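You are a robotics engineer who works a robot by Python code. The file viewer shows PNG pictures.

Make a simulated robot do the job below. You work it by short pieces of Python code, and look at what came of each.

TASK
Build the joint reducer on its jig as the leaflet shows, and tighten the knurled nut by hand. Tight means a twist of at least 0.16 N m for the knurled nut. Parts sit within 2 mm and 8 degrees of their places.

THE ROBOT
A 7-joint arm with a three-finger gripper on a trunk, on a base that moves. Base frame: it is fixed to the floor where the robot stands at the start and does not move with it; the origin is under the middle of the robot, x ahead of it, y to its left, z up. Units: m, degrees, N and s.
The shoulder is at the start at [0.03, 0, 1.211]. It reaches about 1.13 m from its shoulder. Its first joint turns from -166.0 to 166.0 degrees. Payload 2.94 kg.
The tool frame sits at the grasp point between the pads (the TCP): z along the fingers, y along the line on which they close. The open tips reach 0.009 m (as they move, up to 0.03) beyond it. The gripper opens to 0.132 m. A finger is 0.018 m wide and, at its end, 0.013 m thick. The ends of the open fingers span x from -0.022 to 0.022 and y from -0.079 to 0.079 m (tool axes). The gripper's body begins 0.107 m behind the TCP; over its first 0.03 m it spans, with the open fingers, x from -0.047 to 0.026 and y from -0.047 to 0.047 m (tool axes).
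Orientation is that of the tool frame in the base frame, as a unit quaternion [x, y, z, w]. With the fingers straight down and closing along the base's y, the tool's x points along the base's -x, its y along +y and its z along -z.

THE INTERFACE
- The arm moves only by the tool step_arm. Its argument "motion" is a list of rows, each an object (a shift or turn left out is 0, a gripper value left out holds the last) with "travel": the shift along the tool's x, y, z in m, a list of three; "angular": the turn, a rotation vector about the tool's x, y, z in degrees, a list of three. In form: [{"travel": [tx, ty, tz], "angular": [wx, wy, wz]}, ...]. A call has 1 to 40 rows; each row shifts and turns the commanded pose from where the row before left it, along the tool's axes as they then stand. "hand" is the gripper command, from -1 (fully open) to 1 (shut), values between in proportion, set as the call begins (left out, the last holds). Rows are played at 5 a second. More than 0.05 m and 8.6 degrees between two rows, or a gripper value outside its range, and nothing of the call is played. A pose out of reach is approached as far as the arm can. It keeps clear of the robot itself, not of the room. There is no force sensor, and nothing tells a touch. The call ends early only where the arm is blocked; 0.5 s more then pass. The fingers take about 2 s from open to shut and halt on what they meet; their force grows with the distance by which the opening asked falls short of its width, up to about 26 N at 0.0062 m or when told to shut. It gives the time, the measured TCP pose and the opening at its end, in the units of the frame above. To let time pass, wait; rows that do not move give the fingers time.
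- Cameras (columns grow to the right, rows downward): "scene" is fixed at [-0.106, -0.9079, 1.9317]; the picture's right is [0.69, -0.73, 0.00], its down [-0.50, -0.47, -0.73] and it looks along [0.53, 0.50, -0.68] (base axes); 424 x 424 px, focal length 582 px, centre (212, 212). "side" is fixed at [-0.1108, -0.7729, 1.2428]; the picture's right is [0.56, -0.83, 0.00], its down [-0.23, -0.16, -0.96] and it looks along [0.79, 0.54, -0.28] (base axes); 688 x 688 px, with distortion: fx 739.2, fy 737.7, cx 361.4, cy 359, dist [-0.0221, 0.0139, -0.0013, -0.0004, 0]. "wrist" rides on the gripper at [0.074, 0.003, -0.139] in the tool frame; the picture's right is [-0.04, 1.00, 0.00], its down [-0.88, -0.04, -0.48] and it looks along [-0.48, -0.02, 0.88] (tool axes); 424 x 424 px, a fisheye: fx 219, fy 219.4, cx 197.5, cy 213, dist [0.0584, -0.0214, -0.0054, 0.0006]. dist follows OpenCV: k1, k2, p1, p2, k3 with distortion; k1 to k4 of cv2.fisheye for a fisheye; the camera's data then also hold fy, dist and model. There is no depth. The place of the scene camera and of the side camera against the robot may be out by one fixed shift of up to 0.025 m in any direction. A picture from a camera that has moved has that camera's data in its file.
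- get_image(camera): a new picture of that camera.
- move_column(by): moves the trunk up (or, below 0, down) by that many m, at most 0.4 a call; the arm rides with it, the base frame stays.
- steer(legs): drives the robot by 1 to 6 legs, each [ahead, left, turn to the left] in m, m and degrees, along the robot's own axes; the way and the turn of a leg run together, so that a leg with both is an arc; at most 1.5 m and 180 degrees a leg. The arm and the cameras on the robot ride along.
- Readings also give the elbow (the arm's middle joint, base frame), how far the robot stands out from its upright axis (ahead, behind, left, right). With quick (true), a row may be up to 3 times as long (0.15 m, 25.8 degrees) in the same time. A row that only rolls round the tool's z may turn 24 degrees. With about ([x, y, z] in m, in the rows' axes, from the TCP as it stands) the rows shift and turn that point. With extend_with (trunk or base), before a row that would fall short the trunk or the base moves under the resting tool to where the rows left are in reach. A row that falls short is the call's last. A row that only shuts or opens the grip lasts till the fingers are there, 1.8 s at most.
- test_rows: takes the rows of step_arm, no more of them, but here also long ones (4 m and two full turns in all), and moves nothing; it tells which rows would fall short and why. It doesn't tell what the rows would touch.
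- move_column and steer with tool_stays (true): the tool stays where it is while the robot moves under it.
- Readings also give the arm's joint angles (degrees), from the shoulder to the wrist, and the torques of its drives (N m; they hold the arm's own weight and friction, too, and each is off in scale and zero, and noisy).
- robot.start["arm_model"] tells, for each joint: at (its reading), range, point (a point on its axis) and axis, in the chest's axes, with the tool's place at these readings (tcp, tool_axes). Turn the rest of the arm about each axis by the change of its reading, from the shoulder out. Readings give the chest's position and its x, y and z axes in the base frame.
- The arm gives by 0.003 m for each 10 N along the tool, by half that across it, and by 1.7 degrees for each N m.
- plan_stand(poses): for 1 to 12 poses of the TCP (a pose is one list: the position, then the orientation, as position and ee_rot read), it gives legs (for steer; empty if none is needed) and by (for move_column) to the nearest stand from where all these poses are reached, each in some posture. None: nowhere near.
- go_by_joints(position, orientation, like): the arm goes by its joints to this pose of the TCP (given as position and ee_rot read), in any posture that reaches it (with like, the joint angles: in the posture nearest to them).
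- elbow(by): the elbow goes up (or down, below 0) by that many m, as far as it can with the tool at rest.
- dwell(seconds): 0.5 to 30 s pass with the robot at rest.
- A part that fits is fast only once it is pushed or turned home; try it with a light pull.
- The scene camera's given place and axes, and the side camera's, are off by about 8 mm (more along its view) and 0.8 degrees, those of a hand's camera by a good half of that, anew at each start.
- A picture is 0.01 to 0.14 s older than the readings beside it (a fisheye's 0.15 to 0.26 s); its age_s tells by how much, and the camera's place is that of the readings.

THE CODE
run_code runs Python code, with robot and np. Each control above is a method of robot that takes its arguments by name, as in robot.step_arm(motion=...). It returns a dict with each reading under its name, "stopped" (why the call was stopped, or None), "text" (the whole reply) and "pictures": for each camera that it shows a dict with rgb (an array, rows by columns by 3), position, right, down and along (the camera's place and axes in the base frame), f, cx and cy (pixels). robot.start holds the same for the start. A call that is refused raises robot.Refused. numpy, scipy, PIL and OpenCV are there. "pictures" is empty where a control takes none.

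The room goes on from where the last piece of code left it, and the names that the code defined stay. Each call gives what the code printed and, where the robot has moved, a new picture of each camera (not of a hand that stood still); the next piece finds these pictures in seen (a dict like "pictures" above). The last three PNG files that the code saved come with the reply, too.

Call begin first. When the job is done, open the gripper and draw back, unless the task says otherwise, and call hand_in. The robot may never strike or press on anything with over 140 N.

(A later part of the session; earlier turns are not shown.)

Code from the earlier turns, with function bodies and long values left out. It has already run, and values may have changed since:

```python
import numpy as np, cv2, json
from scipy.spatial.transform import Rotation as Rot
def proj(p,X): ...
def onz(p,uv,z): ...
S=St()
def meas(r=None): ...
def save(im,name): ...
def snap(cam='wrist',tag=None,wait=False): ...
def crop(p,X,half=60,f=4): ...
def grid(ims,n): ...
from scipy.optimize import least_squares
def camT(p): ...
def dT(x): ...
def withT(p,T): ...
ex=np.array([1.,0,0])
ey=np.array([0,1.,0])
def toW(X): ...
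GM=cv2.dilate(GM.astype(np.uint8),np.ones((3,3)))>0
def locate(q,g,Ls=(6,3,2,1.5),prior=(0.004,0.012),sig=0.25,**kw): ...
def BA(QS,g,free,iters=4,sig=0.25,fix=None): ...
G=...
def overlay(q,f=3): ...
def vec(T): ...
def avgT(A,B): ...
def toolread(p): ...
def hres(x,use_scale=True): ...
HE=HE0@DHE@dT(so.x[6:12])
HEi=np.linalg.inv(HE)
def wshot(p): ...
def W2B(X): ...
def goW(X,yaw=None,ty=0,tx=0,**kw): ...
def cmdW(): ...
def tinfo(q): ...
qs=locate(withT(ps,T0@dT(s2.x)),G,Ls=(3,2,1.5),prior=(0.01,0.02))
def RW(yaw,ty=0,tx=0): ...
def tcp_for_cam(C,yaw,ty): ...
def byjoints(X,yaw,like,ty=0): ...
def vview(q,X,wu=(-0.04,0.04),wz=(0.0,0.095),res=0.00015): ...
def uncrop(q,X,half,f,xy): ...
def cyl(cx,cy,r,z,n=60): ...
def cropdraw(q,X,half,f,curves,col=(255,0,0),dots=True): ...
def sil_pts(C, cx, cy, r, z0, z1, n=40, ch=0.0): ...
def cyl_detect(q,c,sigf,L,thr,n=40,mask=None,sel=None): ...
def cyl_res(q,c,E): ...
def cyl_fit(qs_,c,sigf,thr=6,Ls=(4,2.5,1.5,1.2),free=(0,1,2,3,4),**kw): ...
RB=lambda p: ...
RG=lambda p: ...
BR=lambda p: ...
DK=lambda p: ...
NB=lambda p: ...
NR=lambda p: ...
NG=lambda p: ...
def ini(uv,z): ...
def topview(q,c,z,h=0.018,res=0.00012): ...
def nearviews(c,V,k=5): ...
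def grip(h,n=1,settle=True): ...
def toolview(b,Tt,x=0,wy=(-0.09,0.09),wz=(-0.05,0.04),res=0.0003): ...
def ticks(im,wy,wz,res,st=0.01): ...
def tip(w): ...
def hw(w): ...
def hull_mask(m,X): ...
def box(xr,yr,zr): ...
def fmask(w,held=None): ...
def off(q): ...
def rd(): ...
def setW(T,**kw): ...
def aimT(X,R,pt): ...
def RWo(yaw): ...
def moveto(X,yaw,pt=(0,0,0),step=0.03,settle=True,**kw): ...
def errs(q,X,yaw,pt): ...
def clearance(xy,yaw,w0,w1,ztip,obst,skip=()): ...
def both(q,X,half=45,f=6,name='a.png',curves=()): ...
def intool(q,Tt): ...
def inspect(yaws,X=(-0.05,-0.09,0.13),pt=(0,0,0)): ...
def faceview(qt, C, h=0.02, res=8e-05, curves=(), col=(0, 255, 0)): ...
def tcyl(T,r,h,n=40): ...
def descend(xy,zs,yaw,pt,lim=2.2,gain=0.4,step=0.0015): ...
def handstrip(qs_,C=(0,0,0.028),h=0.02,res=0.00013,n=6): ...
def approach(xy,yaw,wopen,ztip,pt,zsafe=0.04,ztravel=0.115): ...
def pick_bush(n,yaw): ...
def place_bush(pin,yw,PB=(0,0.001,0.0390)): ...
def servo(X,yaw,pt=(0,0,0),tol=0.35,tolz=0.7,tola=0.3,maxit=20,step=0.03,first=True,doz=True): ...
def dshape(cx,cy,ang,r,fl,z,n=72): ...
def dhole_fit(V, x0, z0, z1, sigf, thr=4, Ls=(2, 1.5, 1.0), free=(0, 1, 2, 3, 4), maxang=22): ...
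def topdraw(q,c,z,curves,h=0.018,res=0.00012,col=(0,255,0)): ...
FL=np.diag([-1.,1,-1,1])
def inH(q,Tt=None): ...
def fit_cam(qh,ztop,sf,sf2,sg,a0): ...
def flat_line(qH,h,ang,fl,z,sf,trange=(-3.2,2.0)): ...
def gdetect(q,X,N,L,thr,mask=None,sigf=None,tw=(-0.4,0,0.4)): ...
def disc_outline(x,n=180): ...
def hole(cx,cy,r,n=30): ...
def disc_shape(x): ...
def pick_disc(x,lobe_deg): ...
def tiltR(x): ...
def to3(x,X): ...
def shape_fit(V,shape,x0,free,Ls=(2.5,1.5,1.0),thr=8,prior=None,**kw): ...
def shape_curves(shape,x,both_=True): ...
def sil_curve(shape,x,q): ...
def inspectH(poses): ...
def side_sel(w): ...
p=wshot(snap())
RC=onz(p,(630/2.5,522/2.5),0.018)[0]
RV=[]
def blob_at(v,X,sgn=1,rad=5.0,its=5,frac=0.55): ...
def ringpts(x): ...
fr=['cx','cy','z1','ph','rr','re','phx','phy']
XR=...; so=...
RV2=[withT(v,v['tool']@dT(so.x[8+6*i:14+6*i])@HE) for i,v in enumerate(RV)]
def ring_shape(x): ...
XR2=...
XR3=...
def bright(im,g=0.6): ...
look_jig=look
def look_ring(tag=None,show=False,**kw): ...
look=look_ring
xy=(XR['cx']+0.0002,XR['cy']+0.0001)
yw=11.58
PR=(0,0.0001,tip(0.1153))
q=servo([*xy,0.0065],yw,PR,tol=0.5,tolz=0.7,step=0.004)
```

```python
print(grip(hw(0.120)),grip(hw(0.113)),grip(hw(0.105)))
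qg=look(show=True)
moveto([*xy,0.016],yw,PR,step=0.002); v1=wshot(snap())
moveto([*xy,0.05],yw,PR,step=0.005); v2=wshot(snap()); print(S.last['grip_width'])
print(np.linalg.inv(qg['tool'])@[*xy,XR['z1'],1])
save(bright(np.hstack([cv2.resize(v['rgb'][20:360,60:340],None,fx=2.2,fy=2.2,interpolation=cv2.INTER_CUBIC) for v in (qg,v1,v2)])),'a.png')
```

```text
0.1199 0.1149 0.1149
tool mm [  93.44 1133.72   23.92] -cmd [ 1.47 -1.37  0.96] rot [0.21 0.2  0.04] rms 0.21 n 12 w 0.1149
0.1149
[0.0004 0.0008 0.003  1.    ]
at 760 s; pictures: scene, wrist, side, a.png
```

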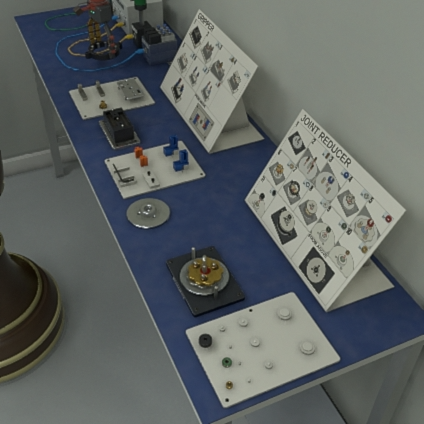

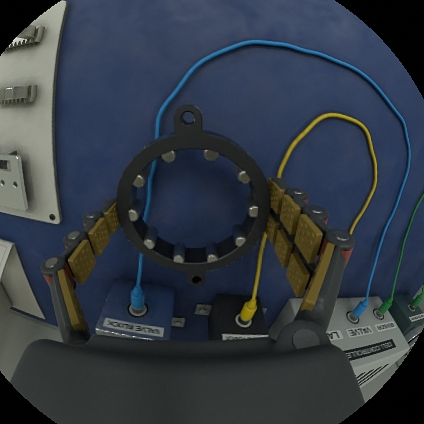

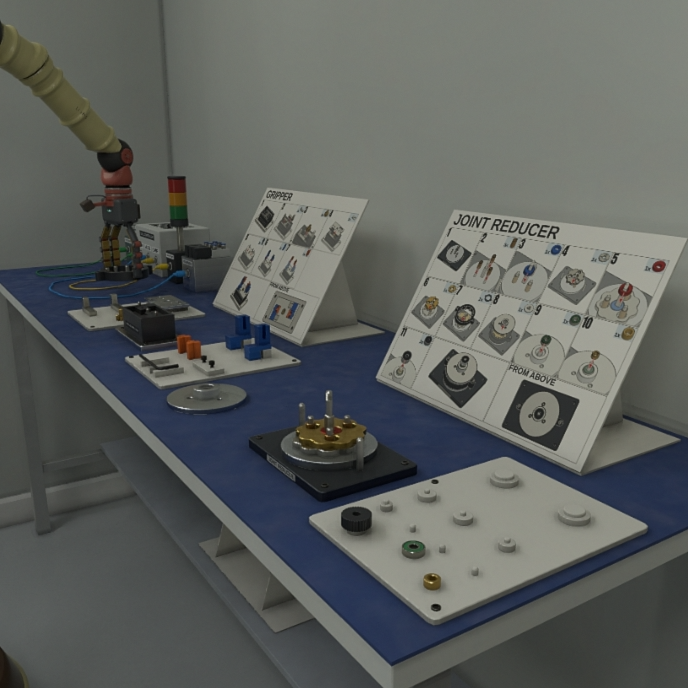

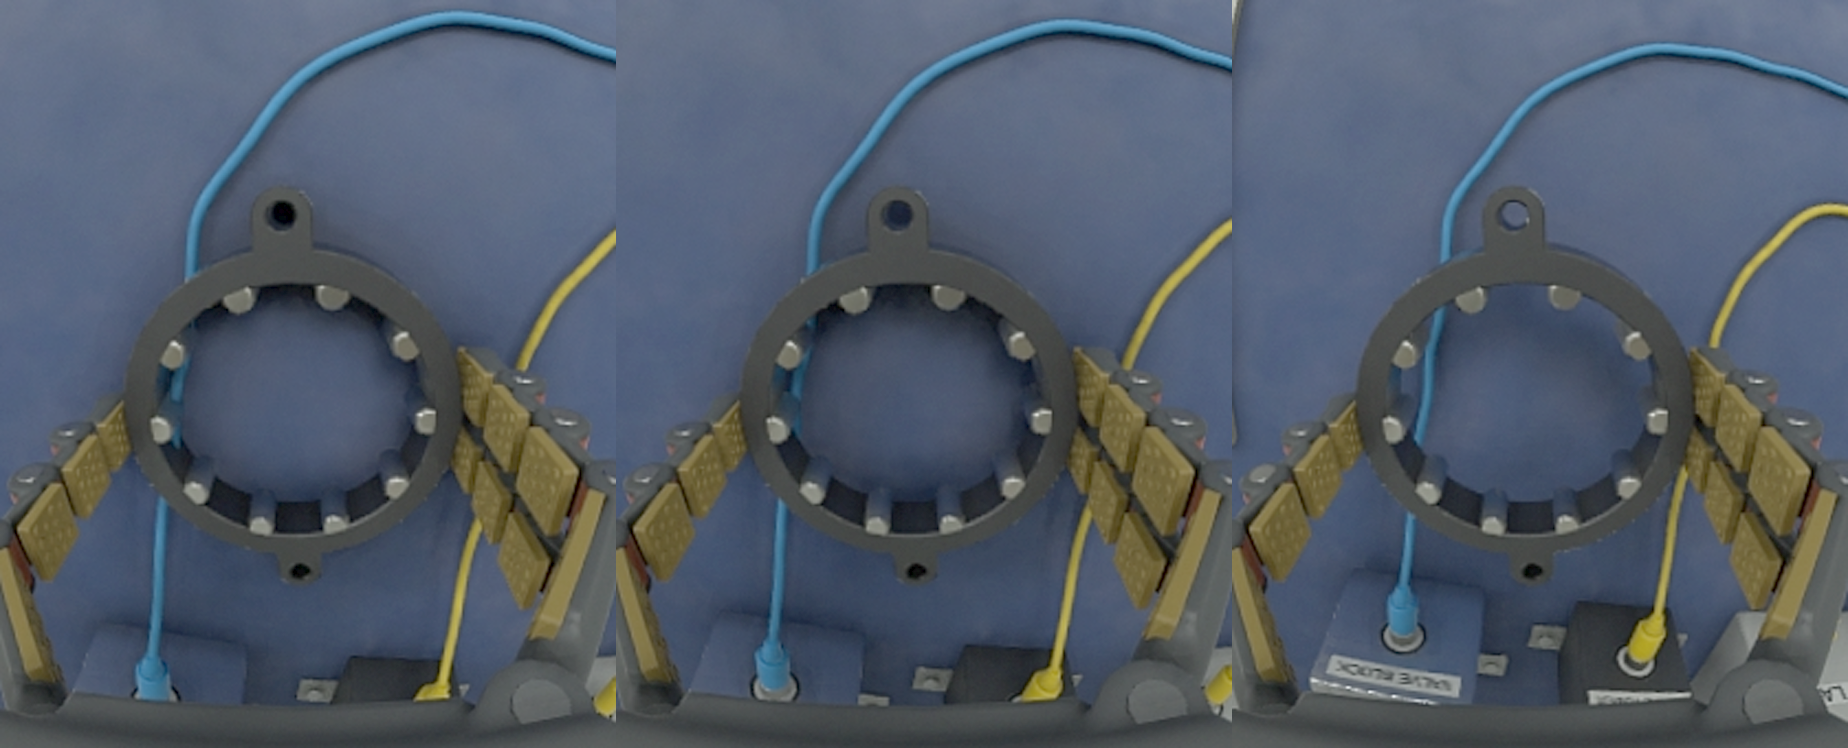

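```python
S.held=(0,0,0.077,0.002,0.025)
moveto([xy[0]-0.03,xy[1],0.19],yw,PR,step=0.02,settle=False); moveto([0.03,0.85,0.19],yw,PR,step=0.025)
x,y,h=S.last['robot x, y, heading']; dd=Rot.from_euler('z',-h,degrees=True).apply([0.0-x,0.0-y,0])
r=robot.steer(legs=[[float(dd[0]),float(dd[1]),0]]); print(r['text']); S.last=robot.dwell(seconds=0.5); S.p,S.R=meas(); S.bias[:]=0; S.rb[:]=0
print(toW(S.p))
look=look_jig
p=snap(); v=wshot(p); m=fmask(p['w'],S.held); q=locate(v,G,Ls=(8,5,3,1.5),prior=(0.01,0.02),mask=m); print(q['rms'],q['nE'],vec(camT(q)@np.linalg.inv(camT(v))))
save(overlay(q,2),'a.png')
```

```text
time: 770.8
position: [0.5784, -0.1583, 1.0656]
ee_rot: [0.092, 0.996, 0.003, -0.001]
grip_width: 0.1149
joint angles: [15.3, 11.4, 30.1, 89.7, 0.4, 48.7, -7.0]
joint torques: [2.55, -21.26, -17.94, -14.35, 0.57, 0.2, -0.16]
elbow: [0.2499, -0.0553, 1.5817]
trunk travel left (down, up): [-0.283, 0.257]
robot x, y, heading: [0.0047, 0.0093, -1.9]
stands out: [0.637, 0.279, 0.27, 0.27]
chest position: [0.0127, 0.0092, 1.2179]
chest axes: [[0.9994, -0.0353, -0.0041], [0.0353, 0.9994, 0.0014], [0.004, -0.0016, 1.0]]
[[-0.0218  0.1081  0.2066]]
0.1083501512868916 159 [ 0.0002  0.0009  0.0003 -0.0016  0.0021  0.    ]
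at 771 s; pictures: scene, wrist, side, a.png
```

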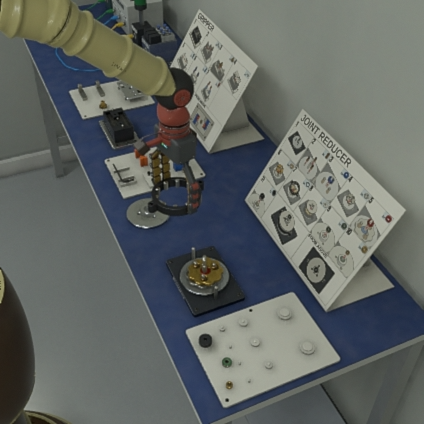

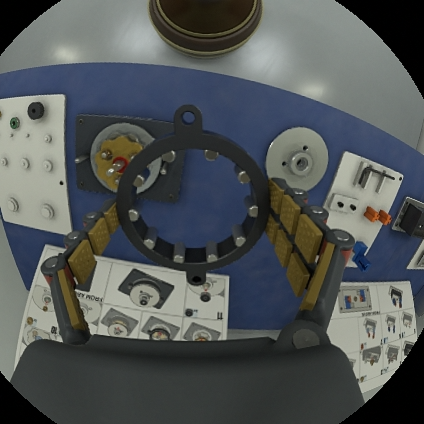

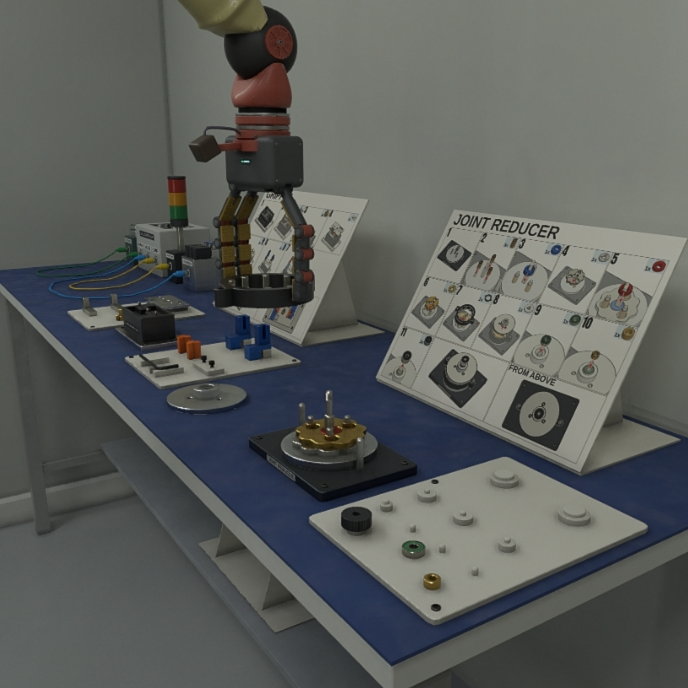

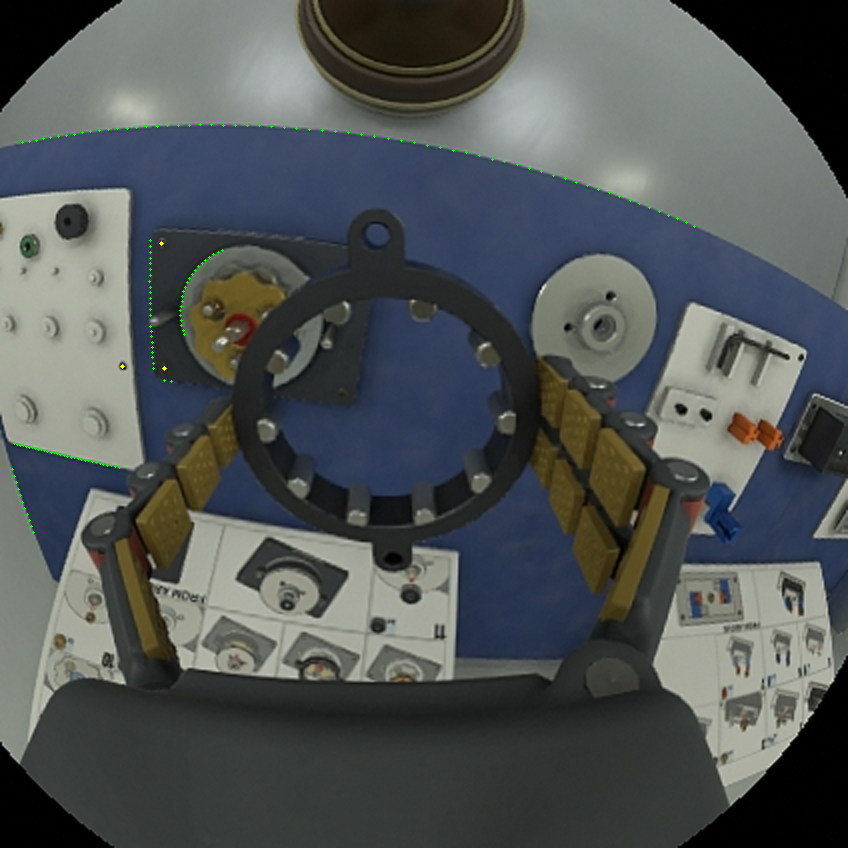

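```python
_fm=fmask
def fmask(w,held=None):
    if isinstance(held,list):
        m=_fm(w)
        for h in held: m|=_fm(w,h)
        return m
    return _fm(w,held)
S.held=[(0,0,0.059,0.002,0.025),(0.067,0,0.011,0.002,0.025),(-0.067,0,0.011,0.002,0.025)]
moveto([0.03,-0.05,0.17],0,settle=False)
Wv,Sv=inspectH([((0.02,-0.21,0.10),0),((0.02,-0.2,0.10),90),((-0.03,-0.12,0.15),57),((-0.03,-0.12,0.15),-33),((-0.03,-0.12,0.15),-123),((-0.03,-0.12,0.15),135)])
for b in Sv: b['sel']=side_sel(0.115)
xh0=dict(XR3,cx=-0.0004,cy=0.0003,z1=-0.0035,ph=0,phx=0,phy=0,re=0.067,ro=0.0578,rear=0.0088,th=0.019)
XH=shape_fit(Wv[:2],ring_shape,xh0,['cx','cy','ph','z1','phx','phy','re','rear','th'],thr=12,sigf=lambda p:p[...,0])
save(bright(grid([cropdraw(v,[0,0,-0.012],95,3.2,sil_curve(ring_shape,XH,v),(0,255,0)) for v in Wv[:2]+Sv[2:]],3)),'a.png')
```

```text
{'cx': -0.5, 'cy': 0.77, 'ph': -0.09, 'z1': -3.05, 'phx': -0.31, 'phy': -0.27, 're': 66.81, 'rear': 8.9, 'th': -0.33} rms 0.11 n 139
at 797 s; pictures: scene, wrist, side, a.png
```

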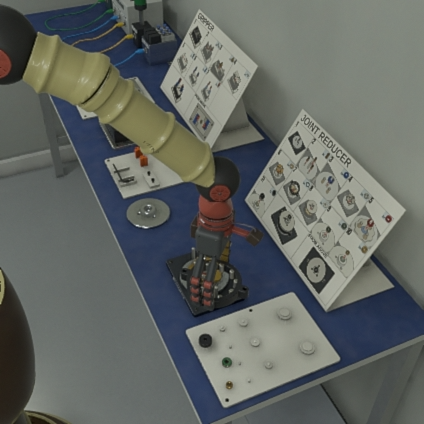

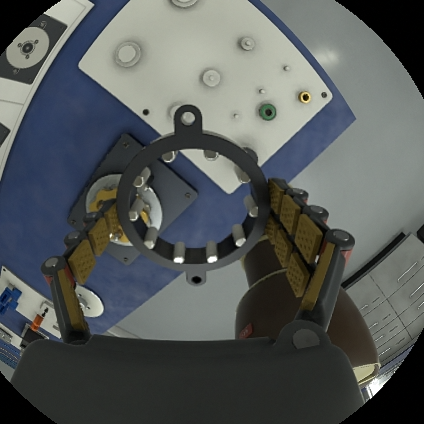

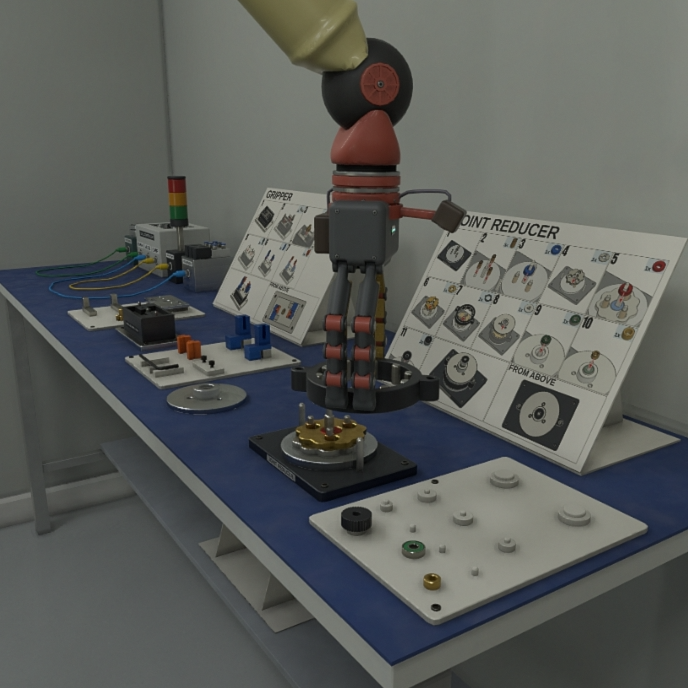

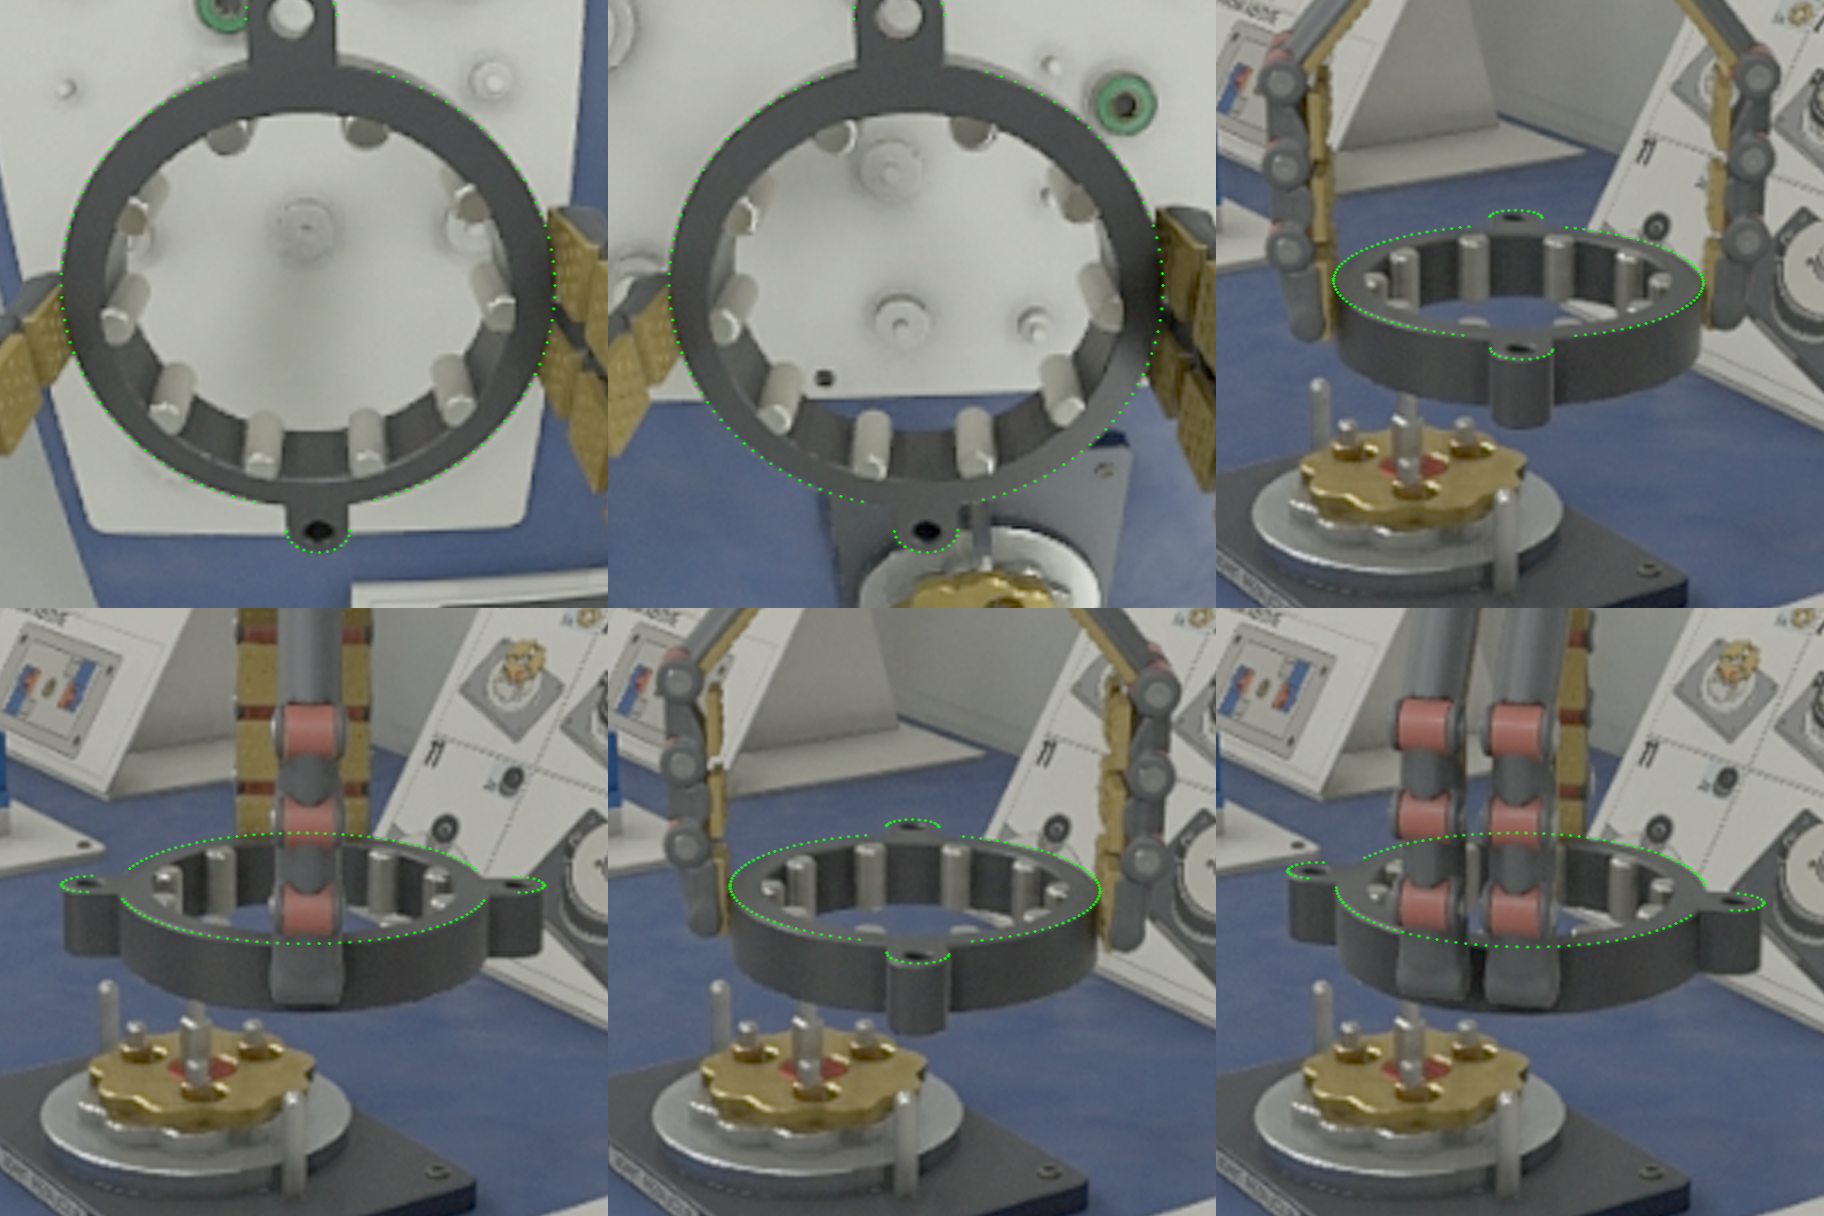

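```python
XH=dict(XH,th=0.0195)
XH2=shape_fit(Sv[2:],ring_shape,XH,['cx','cy','ph','z1','phx','phy','th'],thr=4,Ls=(1.5,1))
def poseH(x,yaw,th):
    Rt_=tiltR(x); pH=np.array([x['cx'],x['cy'],x['z1']])-th*Rt_[:,2]
    return Rot.from_euler('z',yaw,degrees=True).as_matrix()@Rt_.T@FL[:3,:3], FL[:3,:3]@pH
XRh=dict(XH,phx=(XH['phx']+XH2['phx'])/2,phy=(XH['phy']+XH2['phy'])/2)
Rr,Pr=poseH(XRh,90-np.degrees(XH['ph']),0.020); print(Pr)
moveto([0,-0.02,0.12],Rr,Pr,settle=False)
q=servo([0,0,0.095],Rr,Pr,tol=0.8,tolz=1,step=0.02)
q=servo([0,0,0.054],Rr,Pr,tol=0.35,tola=0.25,step=0.005)
b=both(q,[0,0,0.05],100,3.4,name='a.png')
```

```text
{'cx': -0.19, 'cy': 0.69, 'ph': 0.12, 'z1': -3.36, 'phx': -0.19, 'phy': -0.07, 'th': 20.81} rms 0.27 n 314
[0.0004 0.0007 0.023 ]
servo it 1 err mm [ 0.29 -0.06 -0.4 ] deg [ 0.17 -0.04 -0.24] bias [1.3 0.5 0.6] rms 0.10 n 76 w 0.1149
servo it 8 err mm [-0.42 -0.22  0.01] deg [ 0.13 -0.13  0.15] bias [ 1.  -0.2  1.2] rms 0.12 n 69 w 0.1149
at 812 s; pictures: scene, wrist, side, a.png
```

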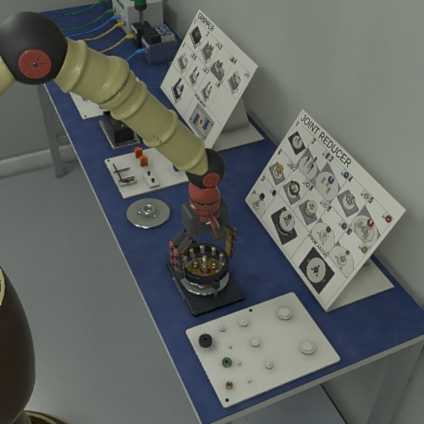

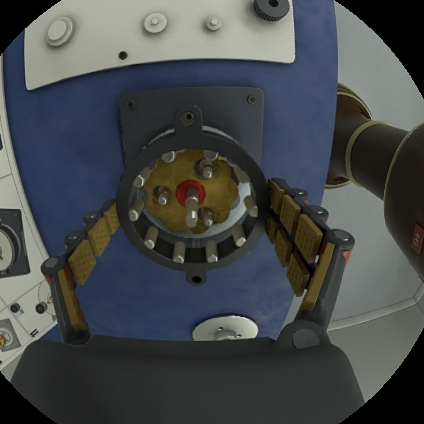

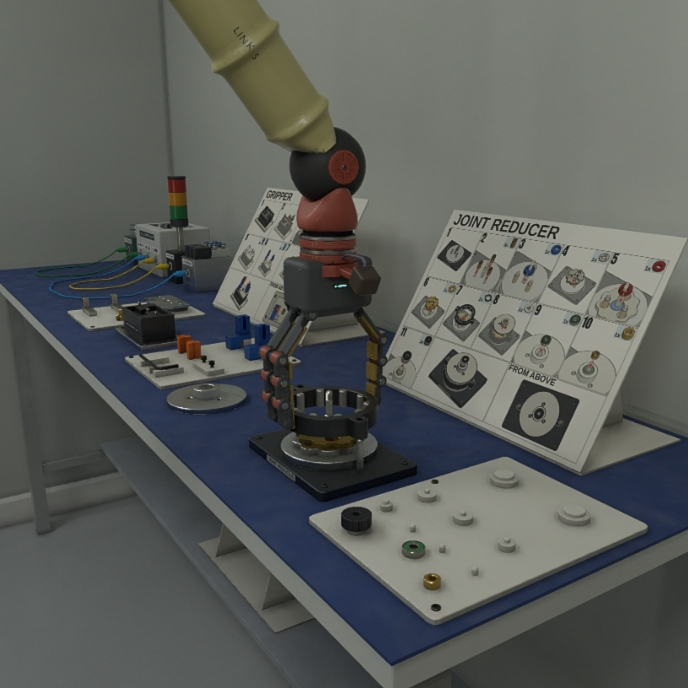

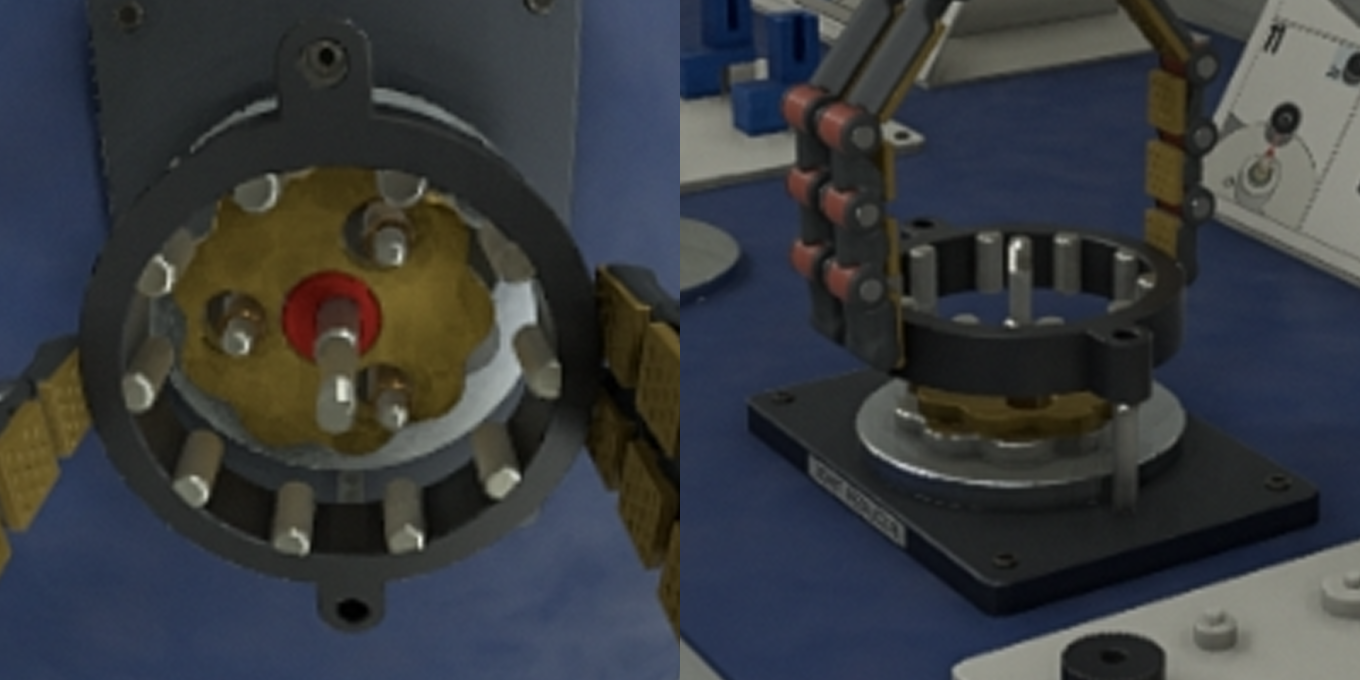

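```python
D=[q]+descend((0,0),[0.0505,0.047,0.043,0.0395,0.036,0.033,0.030,0.027],Rr,Pr,lim=2.8,step=0.001)
save(bright(handstrip(D,C=(0,0,0.012),h=0.075,res=0.0003,n=3),0.75),'b.png'); b=both(D[-1],[0,0,0.04],100,3.4,name='a.png')
```

```text
z 50.5 err [ 0.42 -0.46  1.15] deg [ 0.11 -0.15  0.18] w 0.1149 tq [-24.77, -17.95, -11.59] rms 0.11
z 47.0 err [ 0.37 -0.02  0.87] deg [-0.06  0.27 -0.05] w 0.1149 tq [-24.09, -18.21, -12.7] rms 0.09
z 43.0 err [ 0.29 -0.01 -0.27] deg [-0.02  0.23 -0.12] w 0.1149 tq [-24.85, -18.38, -12.58] rms 0.13
z 39.5 err [ 0.12 -0.04 -0.04] deg [ 0.11  0.2  -0.06] w 0.1149 tq [-24.15, -17.84, -11.86] rms 0.10
z 36.0 err [ 0.11 -0.15 -0.53] deg [ 0.12  0.23 -0.07] w 0.1149 tq [-25.41, -18.37, -12.3] rms 0.14
z 33.0 err [ 0.1  -0.24  0.18] deg [ 0.09  0.23 -0.08] w 0.1149 tq [-25.09, -18.26, -12.22] rms 0.14
z 30.0 err [ 0.11 -0.25  0.92] deg [-0.02  0.17 -0.06] w 0.1149 tq [-25.13, -17.95, -11.45] rms 0.14
z 27.0 err [-0.17 -0.13  0.93] deg [0.04 0.09 0.04] w 0.1149 tq [-24.79, -17.26, -9.83] rms 0.14
at 824 s; pictures: scene, wrist, side, b.png, a.png
```

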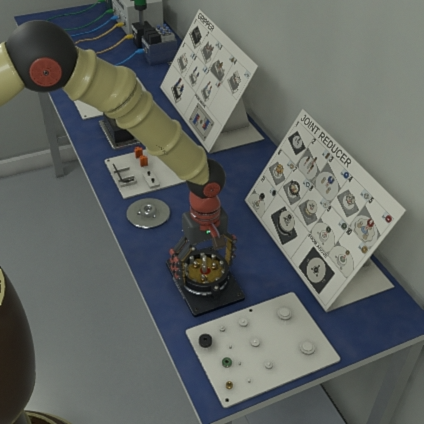

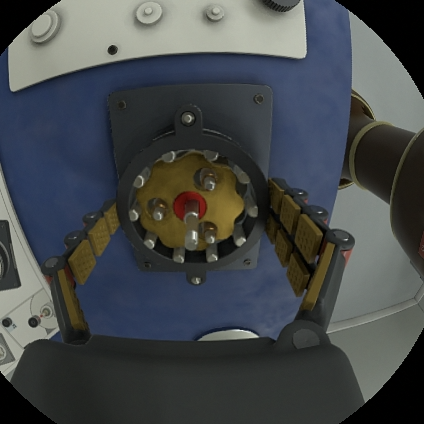

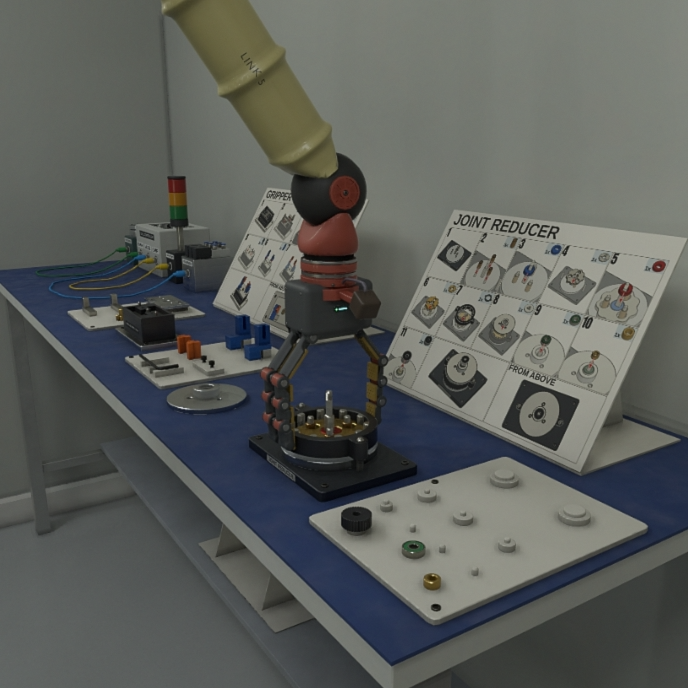

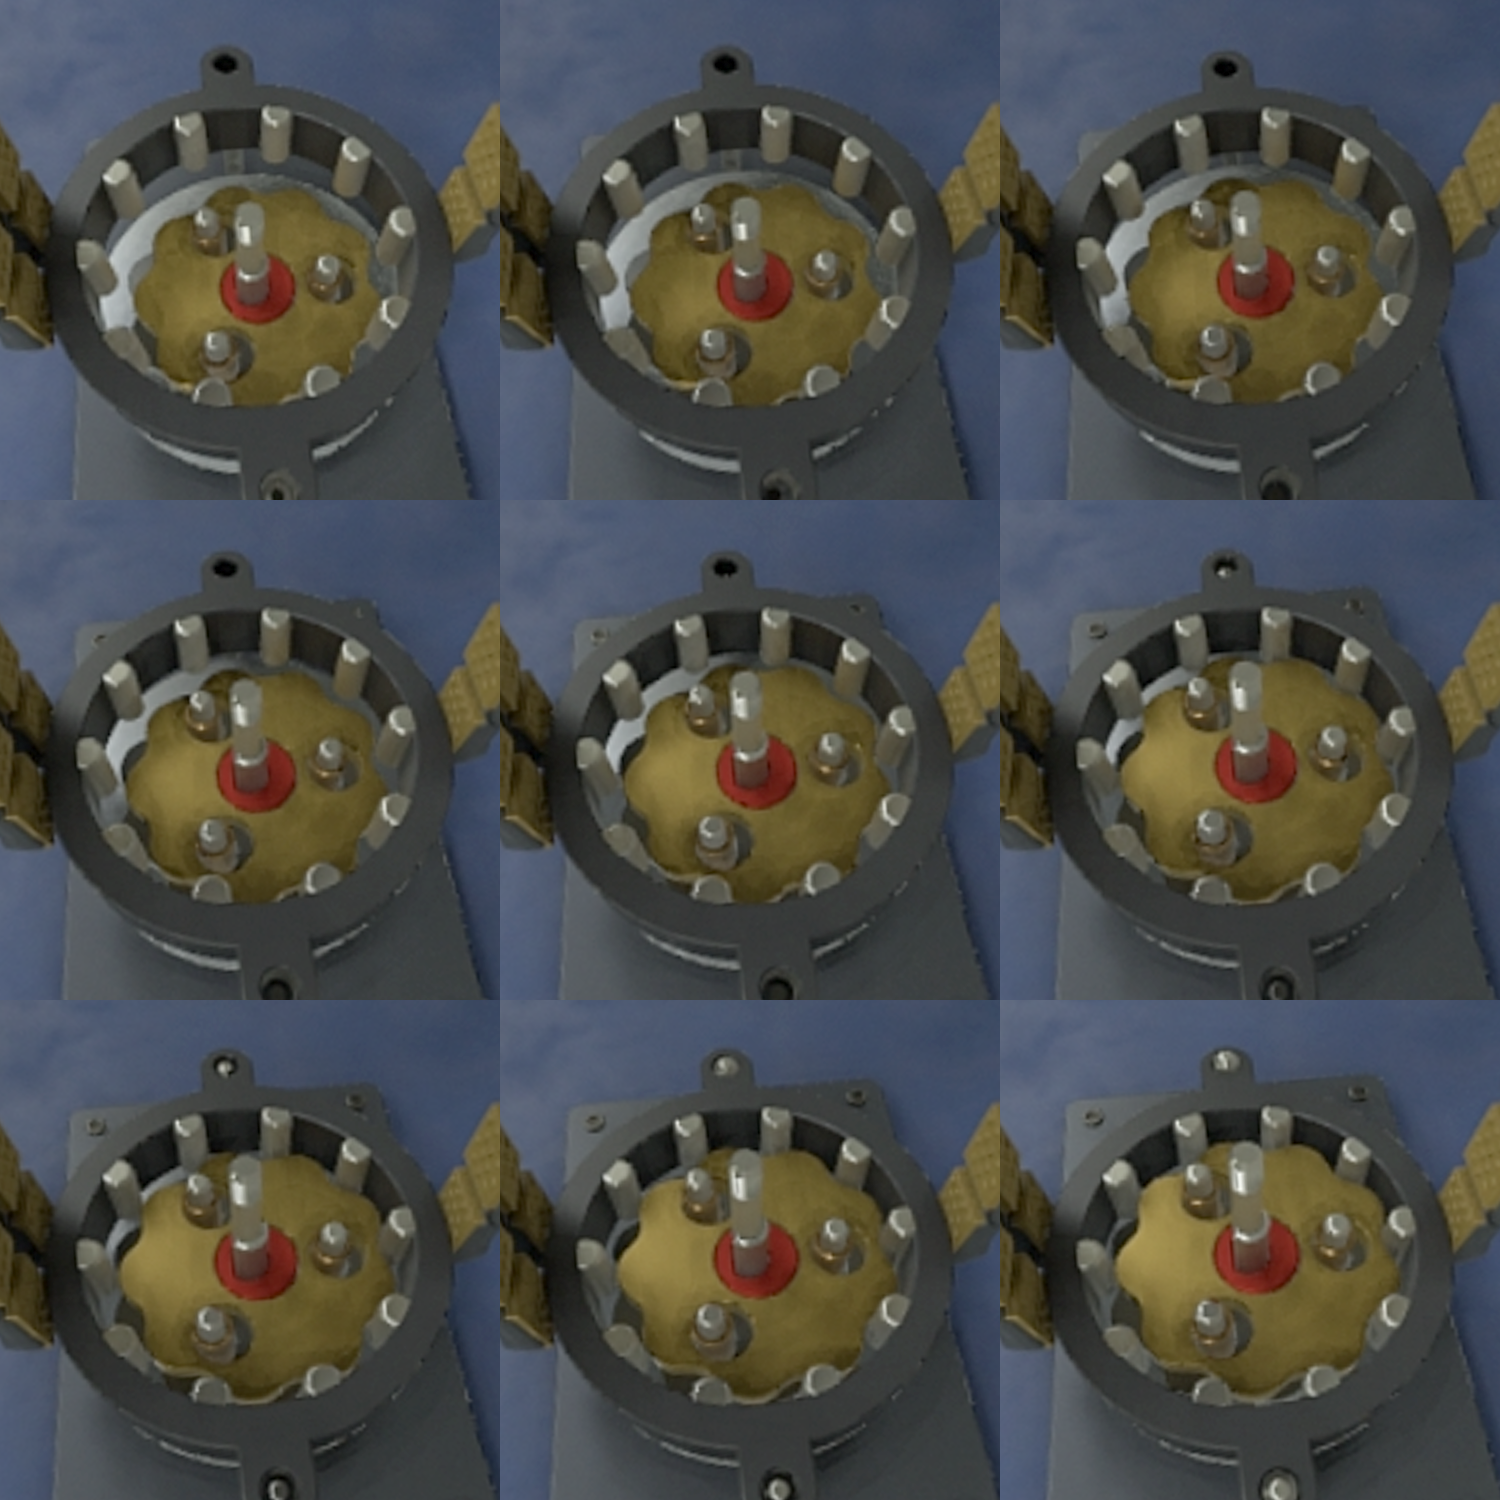

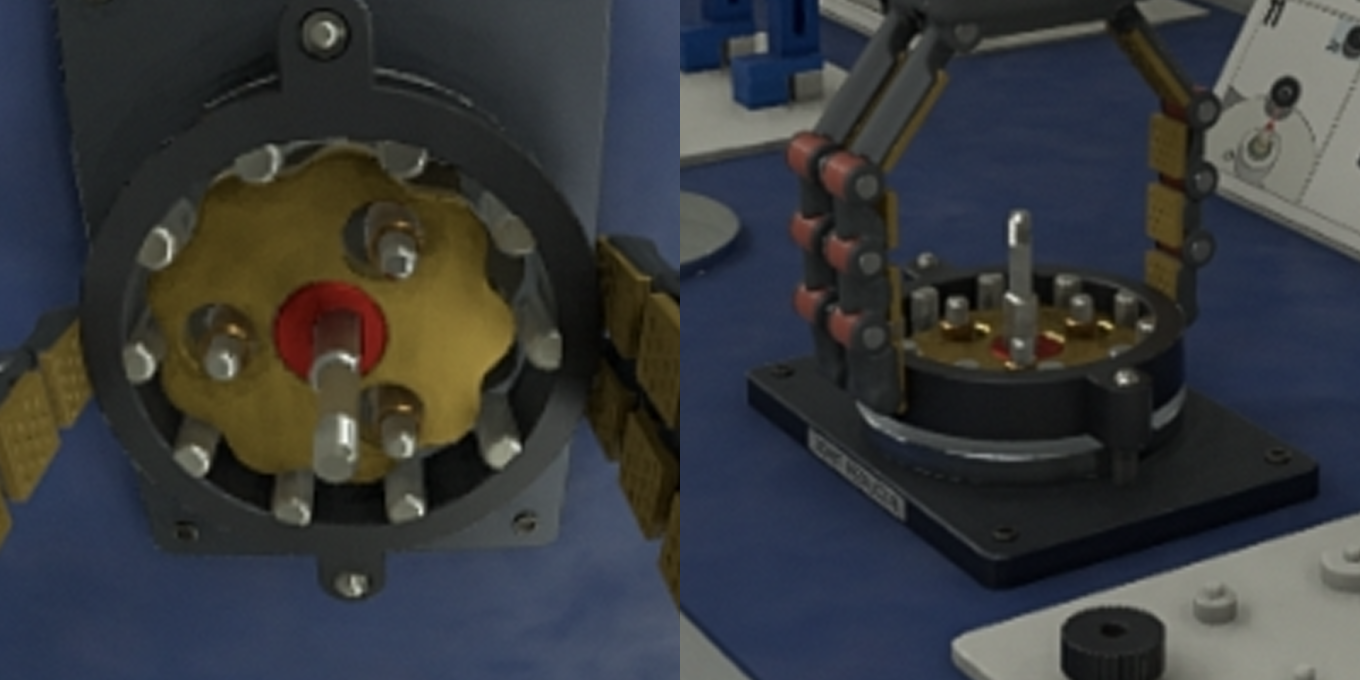

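```python
D=descend((0,0),[0.0245,0.0225],Rr,Pr,lim=2.8,step=0.001)
b0=wshot(snap('side'))
print(grip(hw(0.128))); S.held=None; S.use=(0,1,2)
moveto([0,0,0.05],Rr,Pr,step=0.004,settle=False); moveto([0,0,0.10],Rr,Pr); grip(-1)
AV=[look(show=True)]
for y in (30,-30):
    moveto([0.02,0,0.12],y); AV.append(look())
b=wshot(snap('side'))
XRp=shape_fit([b],ring_shape,dict(XH,cx=0,cy=0,ph=np.pi/2,z1=0.0425,th=0.0,phx=0,phy=0),['z1'],thr=4,Ls=(1.5,1))
save(bright(np.hstack([cropdraw(v,[0,0,0.035],75,5,shape_curves(ring_shape,dict(XRp,z1=0.0425,th=0.0205)),(0,255,0)) for v in (AV[1],b)]),0.7),'a.png')
```

```text
z 24.5 err [-0.11 -0.07  0.48] deg [0.04 0.21 0.1 ] w 0.1149 tq [-24.74, -18.06, -11.59] rms 0.13
z 22.5 err [-0.32 -0.11  0.98] deg [-0.02  0.14 -0.04] w 0.1149 tq [-24.67, -17.22, -10.05] rms 0.15
0.1278
tool mm [  1.3    0.82 124.06] -cmd [-0.13 -0.1  -0.18] rot [0.13 0.12 0.07] rms 0.10 n 136 w 0.1317
{'z1': 42.66} rms 0.45 n 121
at 838 s; pictures: scene, wrist, side, a.png
```

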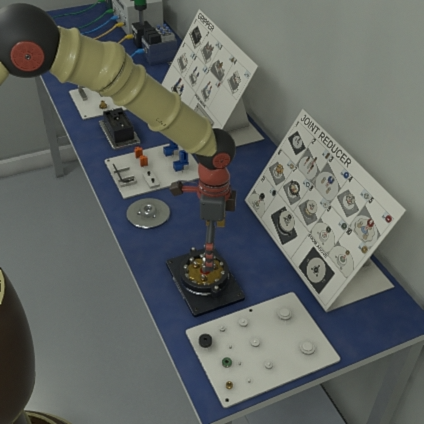

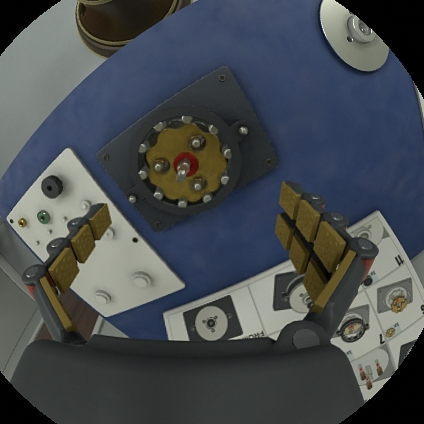

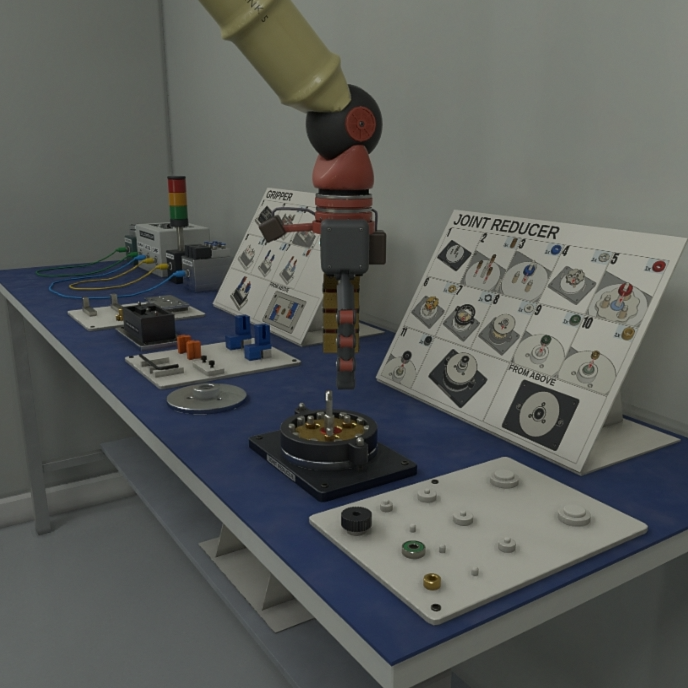

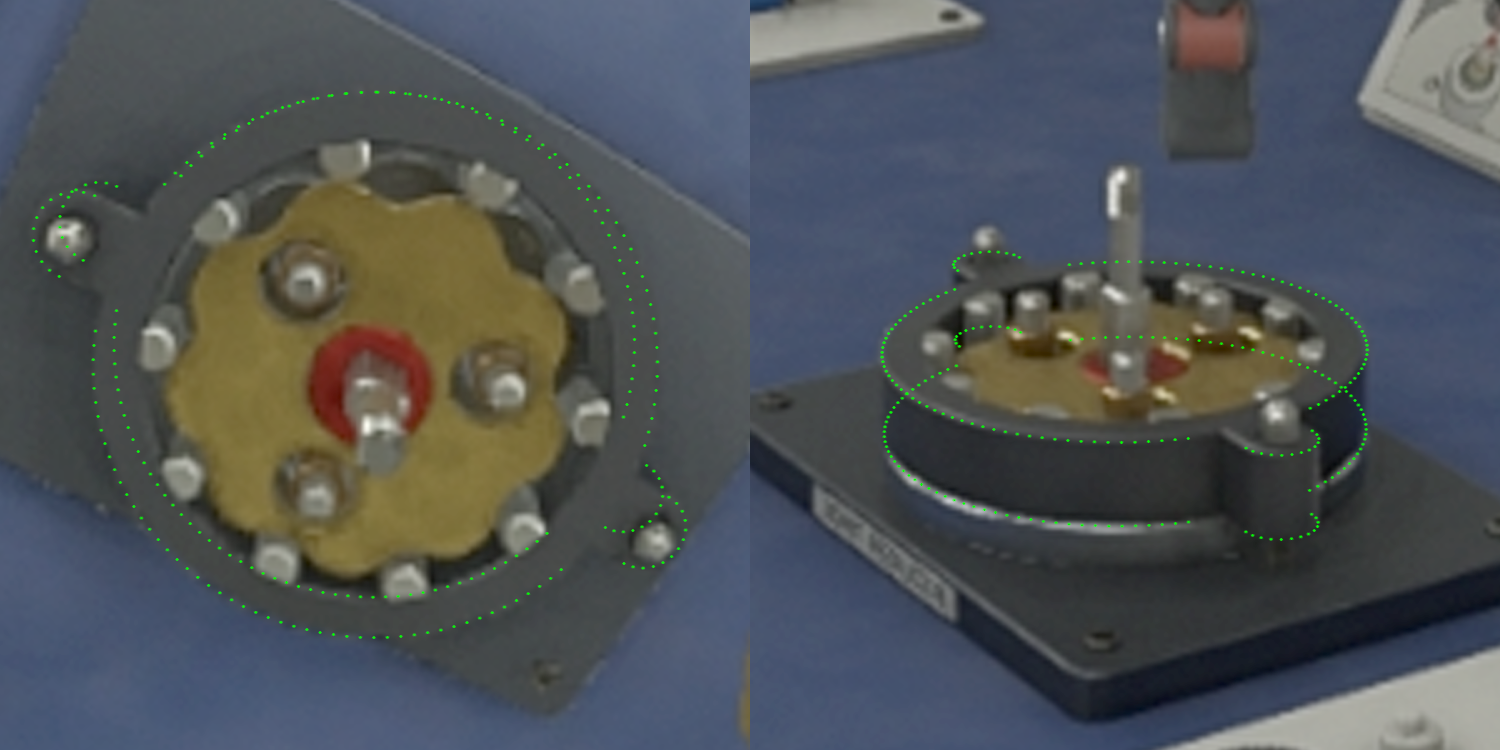

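```python
CC=onz(qs,(207,396),0.007)[0]; print(CC)
CV=[]
for X,y in [((CC[0]+0.06,CC[1]-0.02,0.075),0),((CC[0],CC[1],0.07),0),((CC[0],CC[1],0.075),90),((CC[0]+0.01,CC[1]+0.03,0.085),60),((CC[0],CC[1],0.07),-90),((CC[0],CC[1]-0.07,0.07),-90),((CC[0]-0.04,CC[1]-0.04,0.07),-140)]:
    moveto(X,y); v=look(show=True); CV.append(v)
save(grid([topview(v,CC,0.007,0.065,0.0003) for v in CV]+[cv2.resize(vview(qs,CC,(-0.065,0.065),(-0.06,0.07),0.0003),(434,434))],4),'a.png')
```

```text
[-0.0435  0.2754  0.007 ]
tool mm [ 16.83 255.07  74.3 ] -cmd [-0.29 -0.66 -1.9 ] rot [ 0.07 -0.3  -0.24] rms 0.10 n 37 w 0.1317
tool mm [-42.03 275.27  67.69] -cmd [ 0.85 -0.46 -3.51] rot [ 0.12 -0.4  -0.29] rms 0.12 n 34 w 0.1317
tool mm [-43.21 274.95  74.51] -cmd [-0.34 -0.78 -1.69] rot [-0.21 -0.2  -0.1 ] rms 0.12 n 7 w 0.1317
tool mm [-32.69 304.06  84.81] -cmd [ 0.19 -1.67 -1.39] rot [-0.26 -0.13  0.08] rms 0.07 n 16 w 0.1317
tool mm [-43.72 275.29  69.1 ] -cmd [-0.84 -0.44 -2.1 ] rot [ 0.01  0.01 -0.03] rms 0.10 n 30 w 0.1317
tool mm [-44.54 204.03  69.92] -cmd [-1.66 -1.71 -1.28] rot [0.06 0.14 0.02] rms 0.08 n 49 w 0.1317
tool mm [-85.83 235.21  68.61] -cmd [-2.95 -0.52 -2.59] rot [ 0.11 -0.07 -0.12] rms 0.09 n 55 w 0.1317
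at 858 s; pictures: scene, wrist, side, a.png
```

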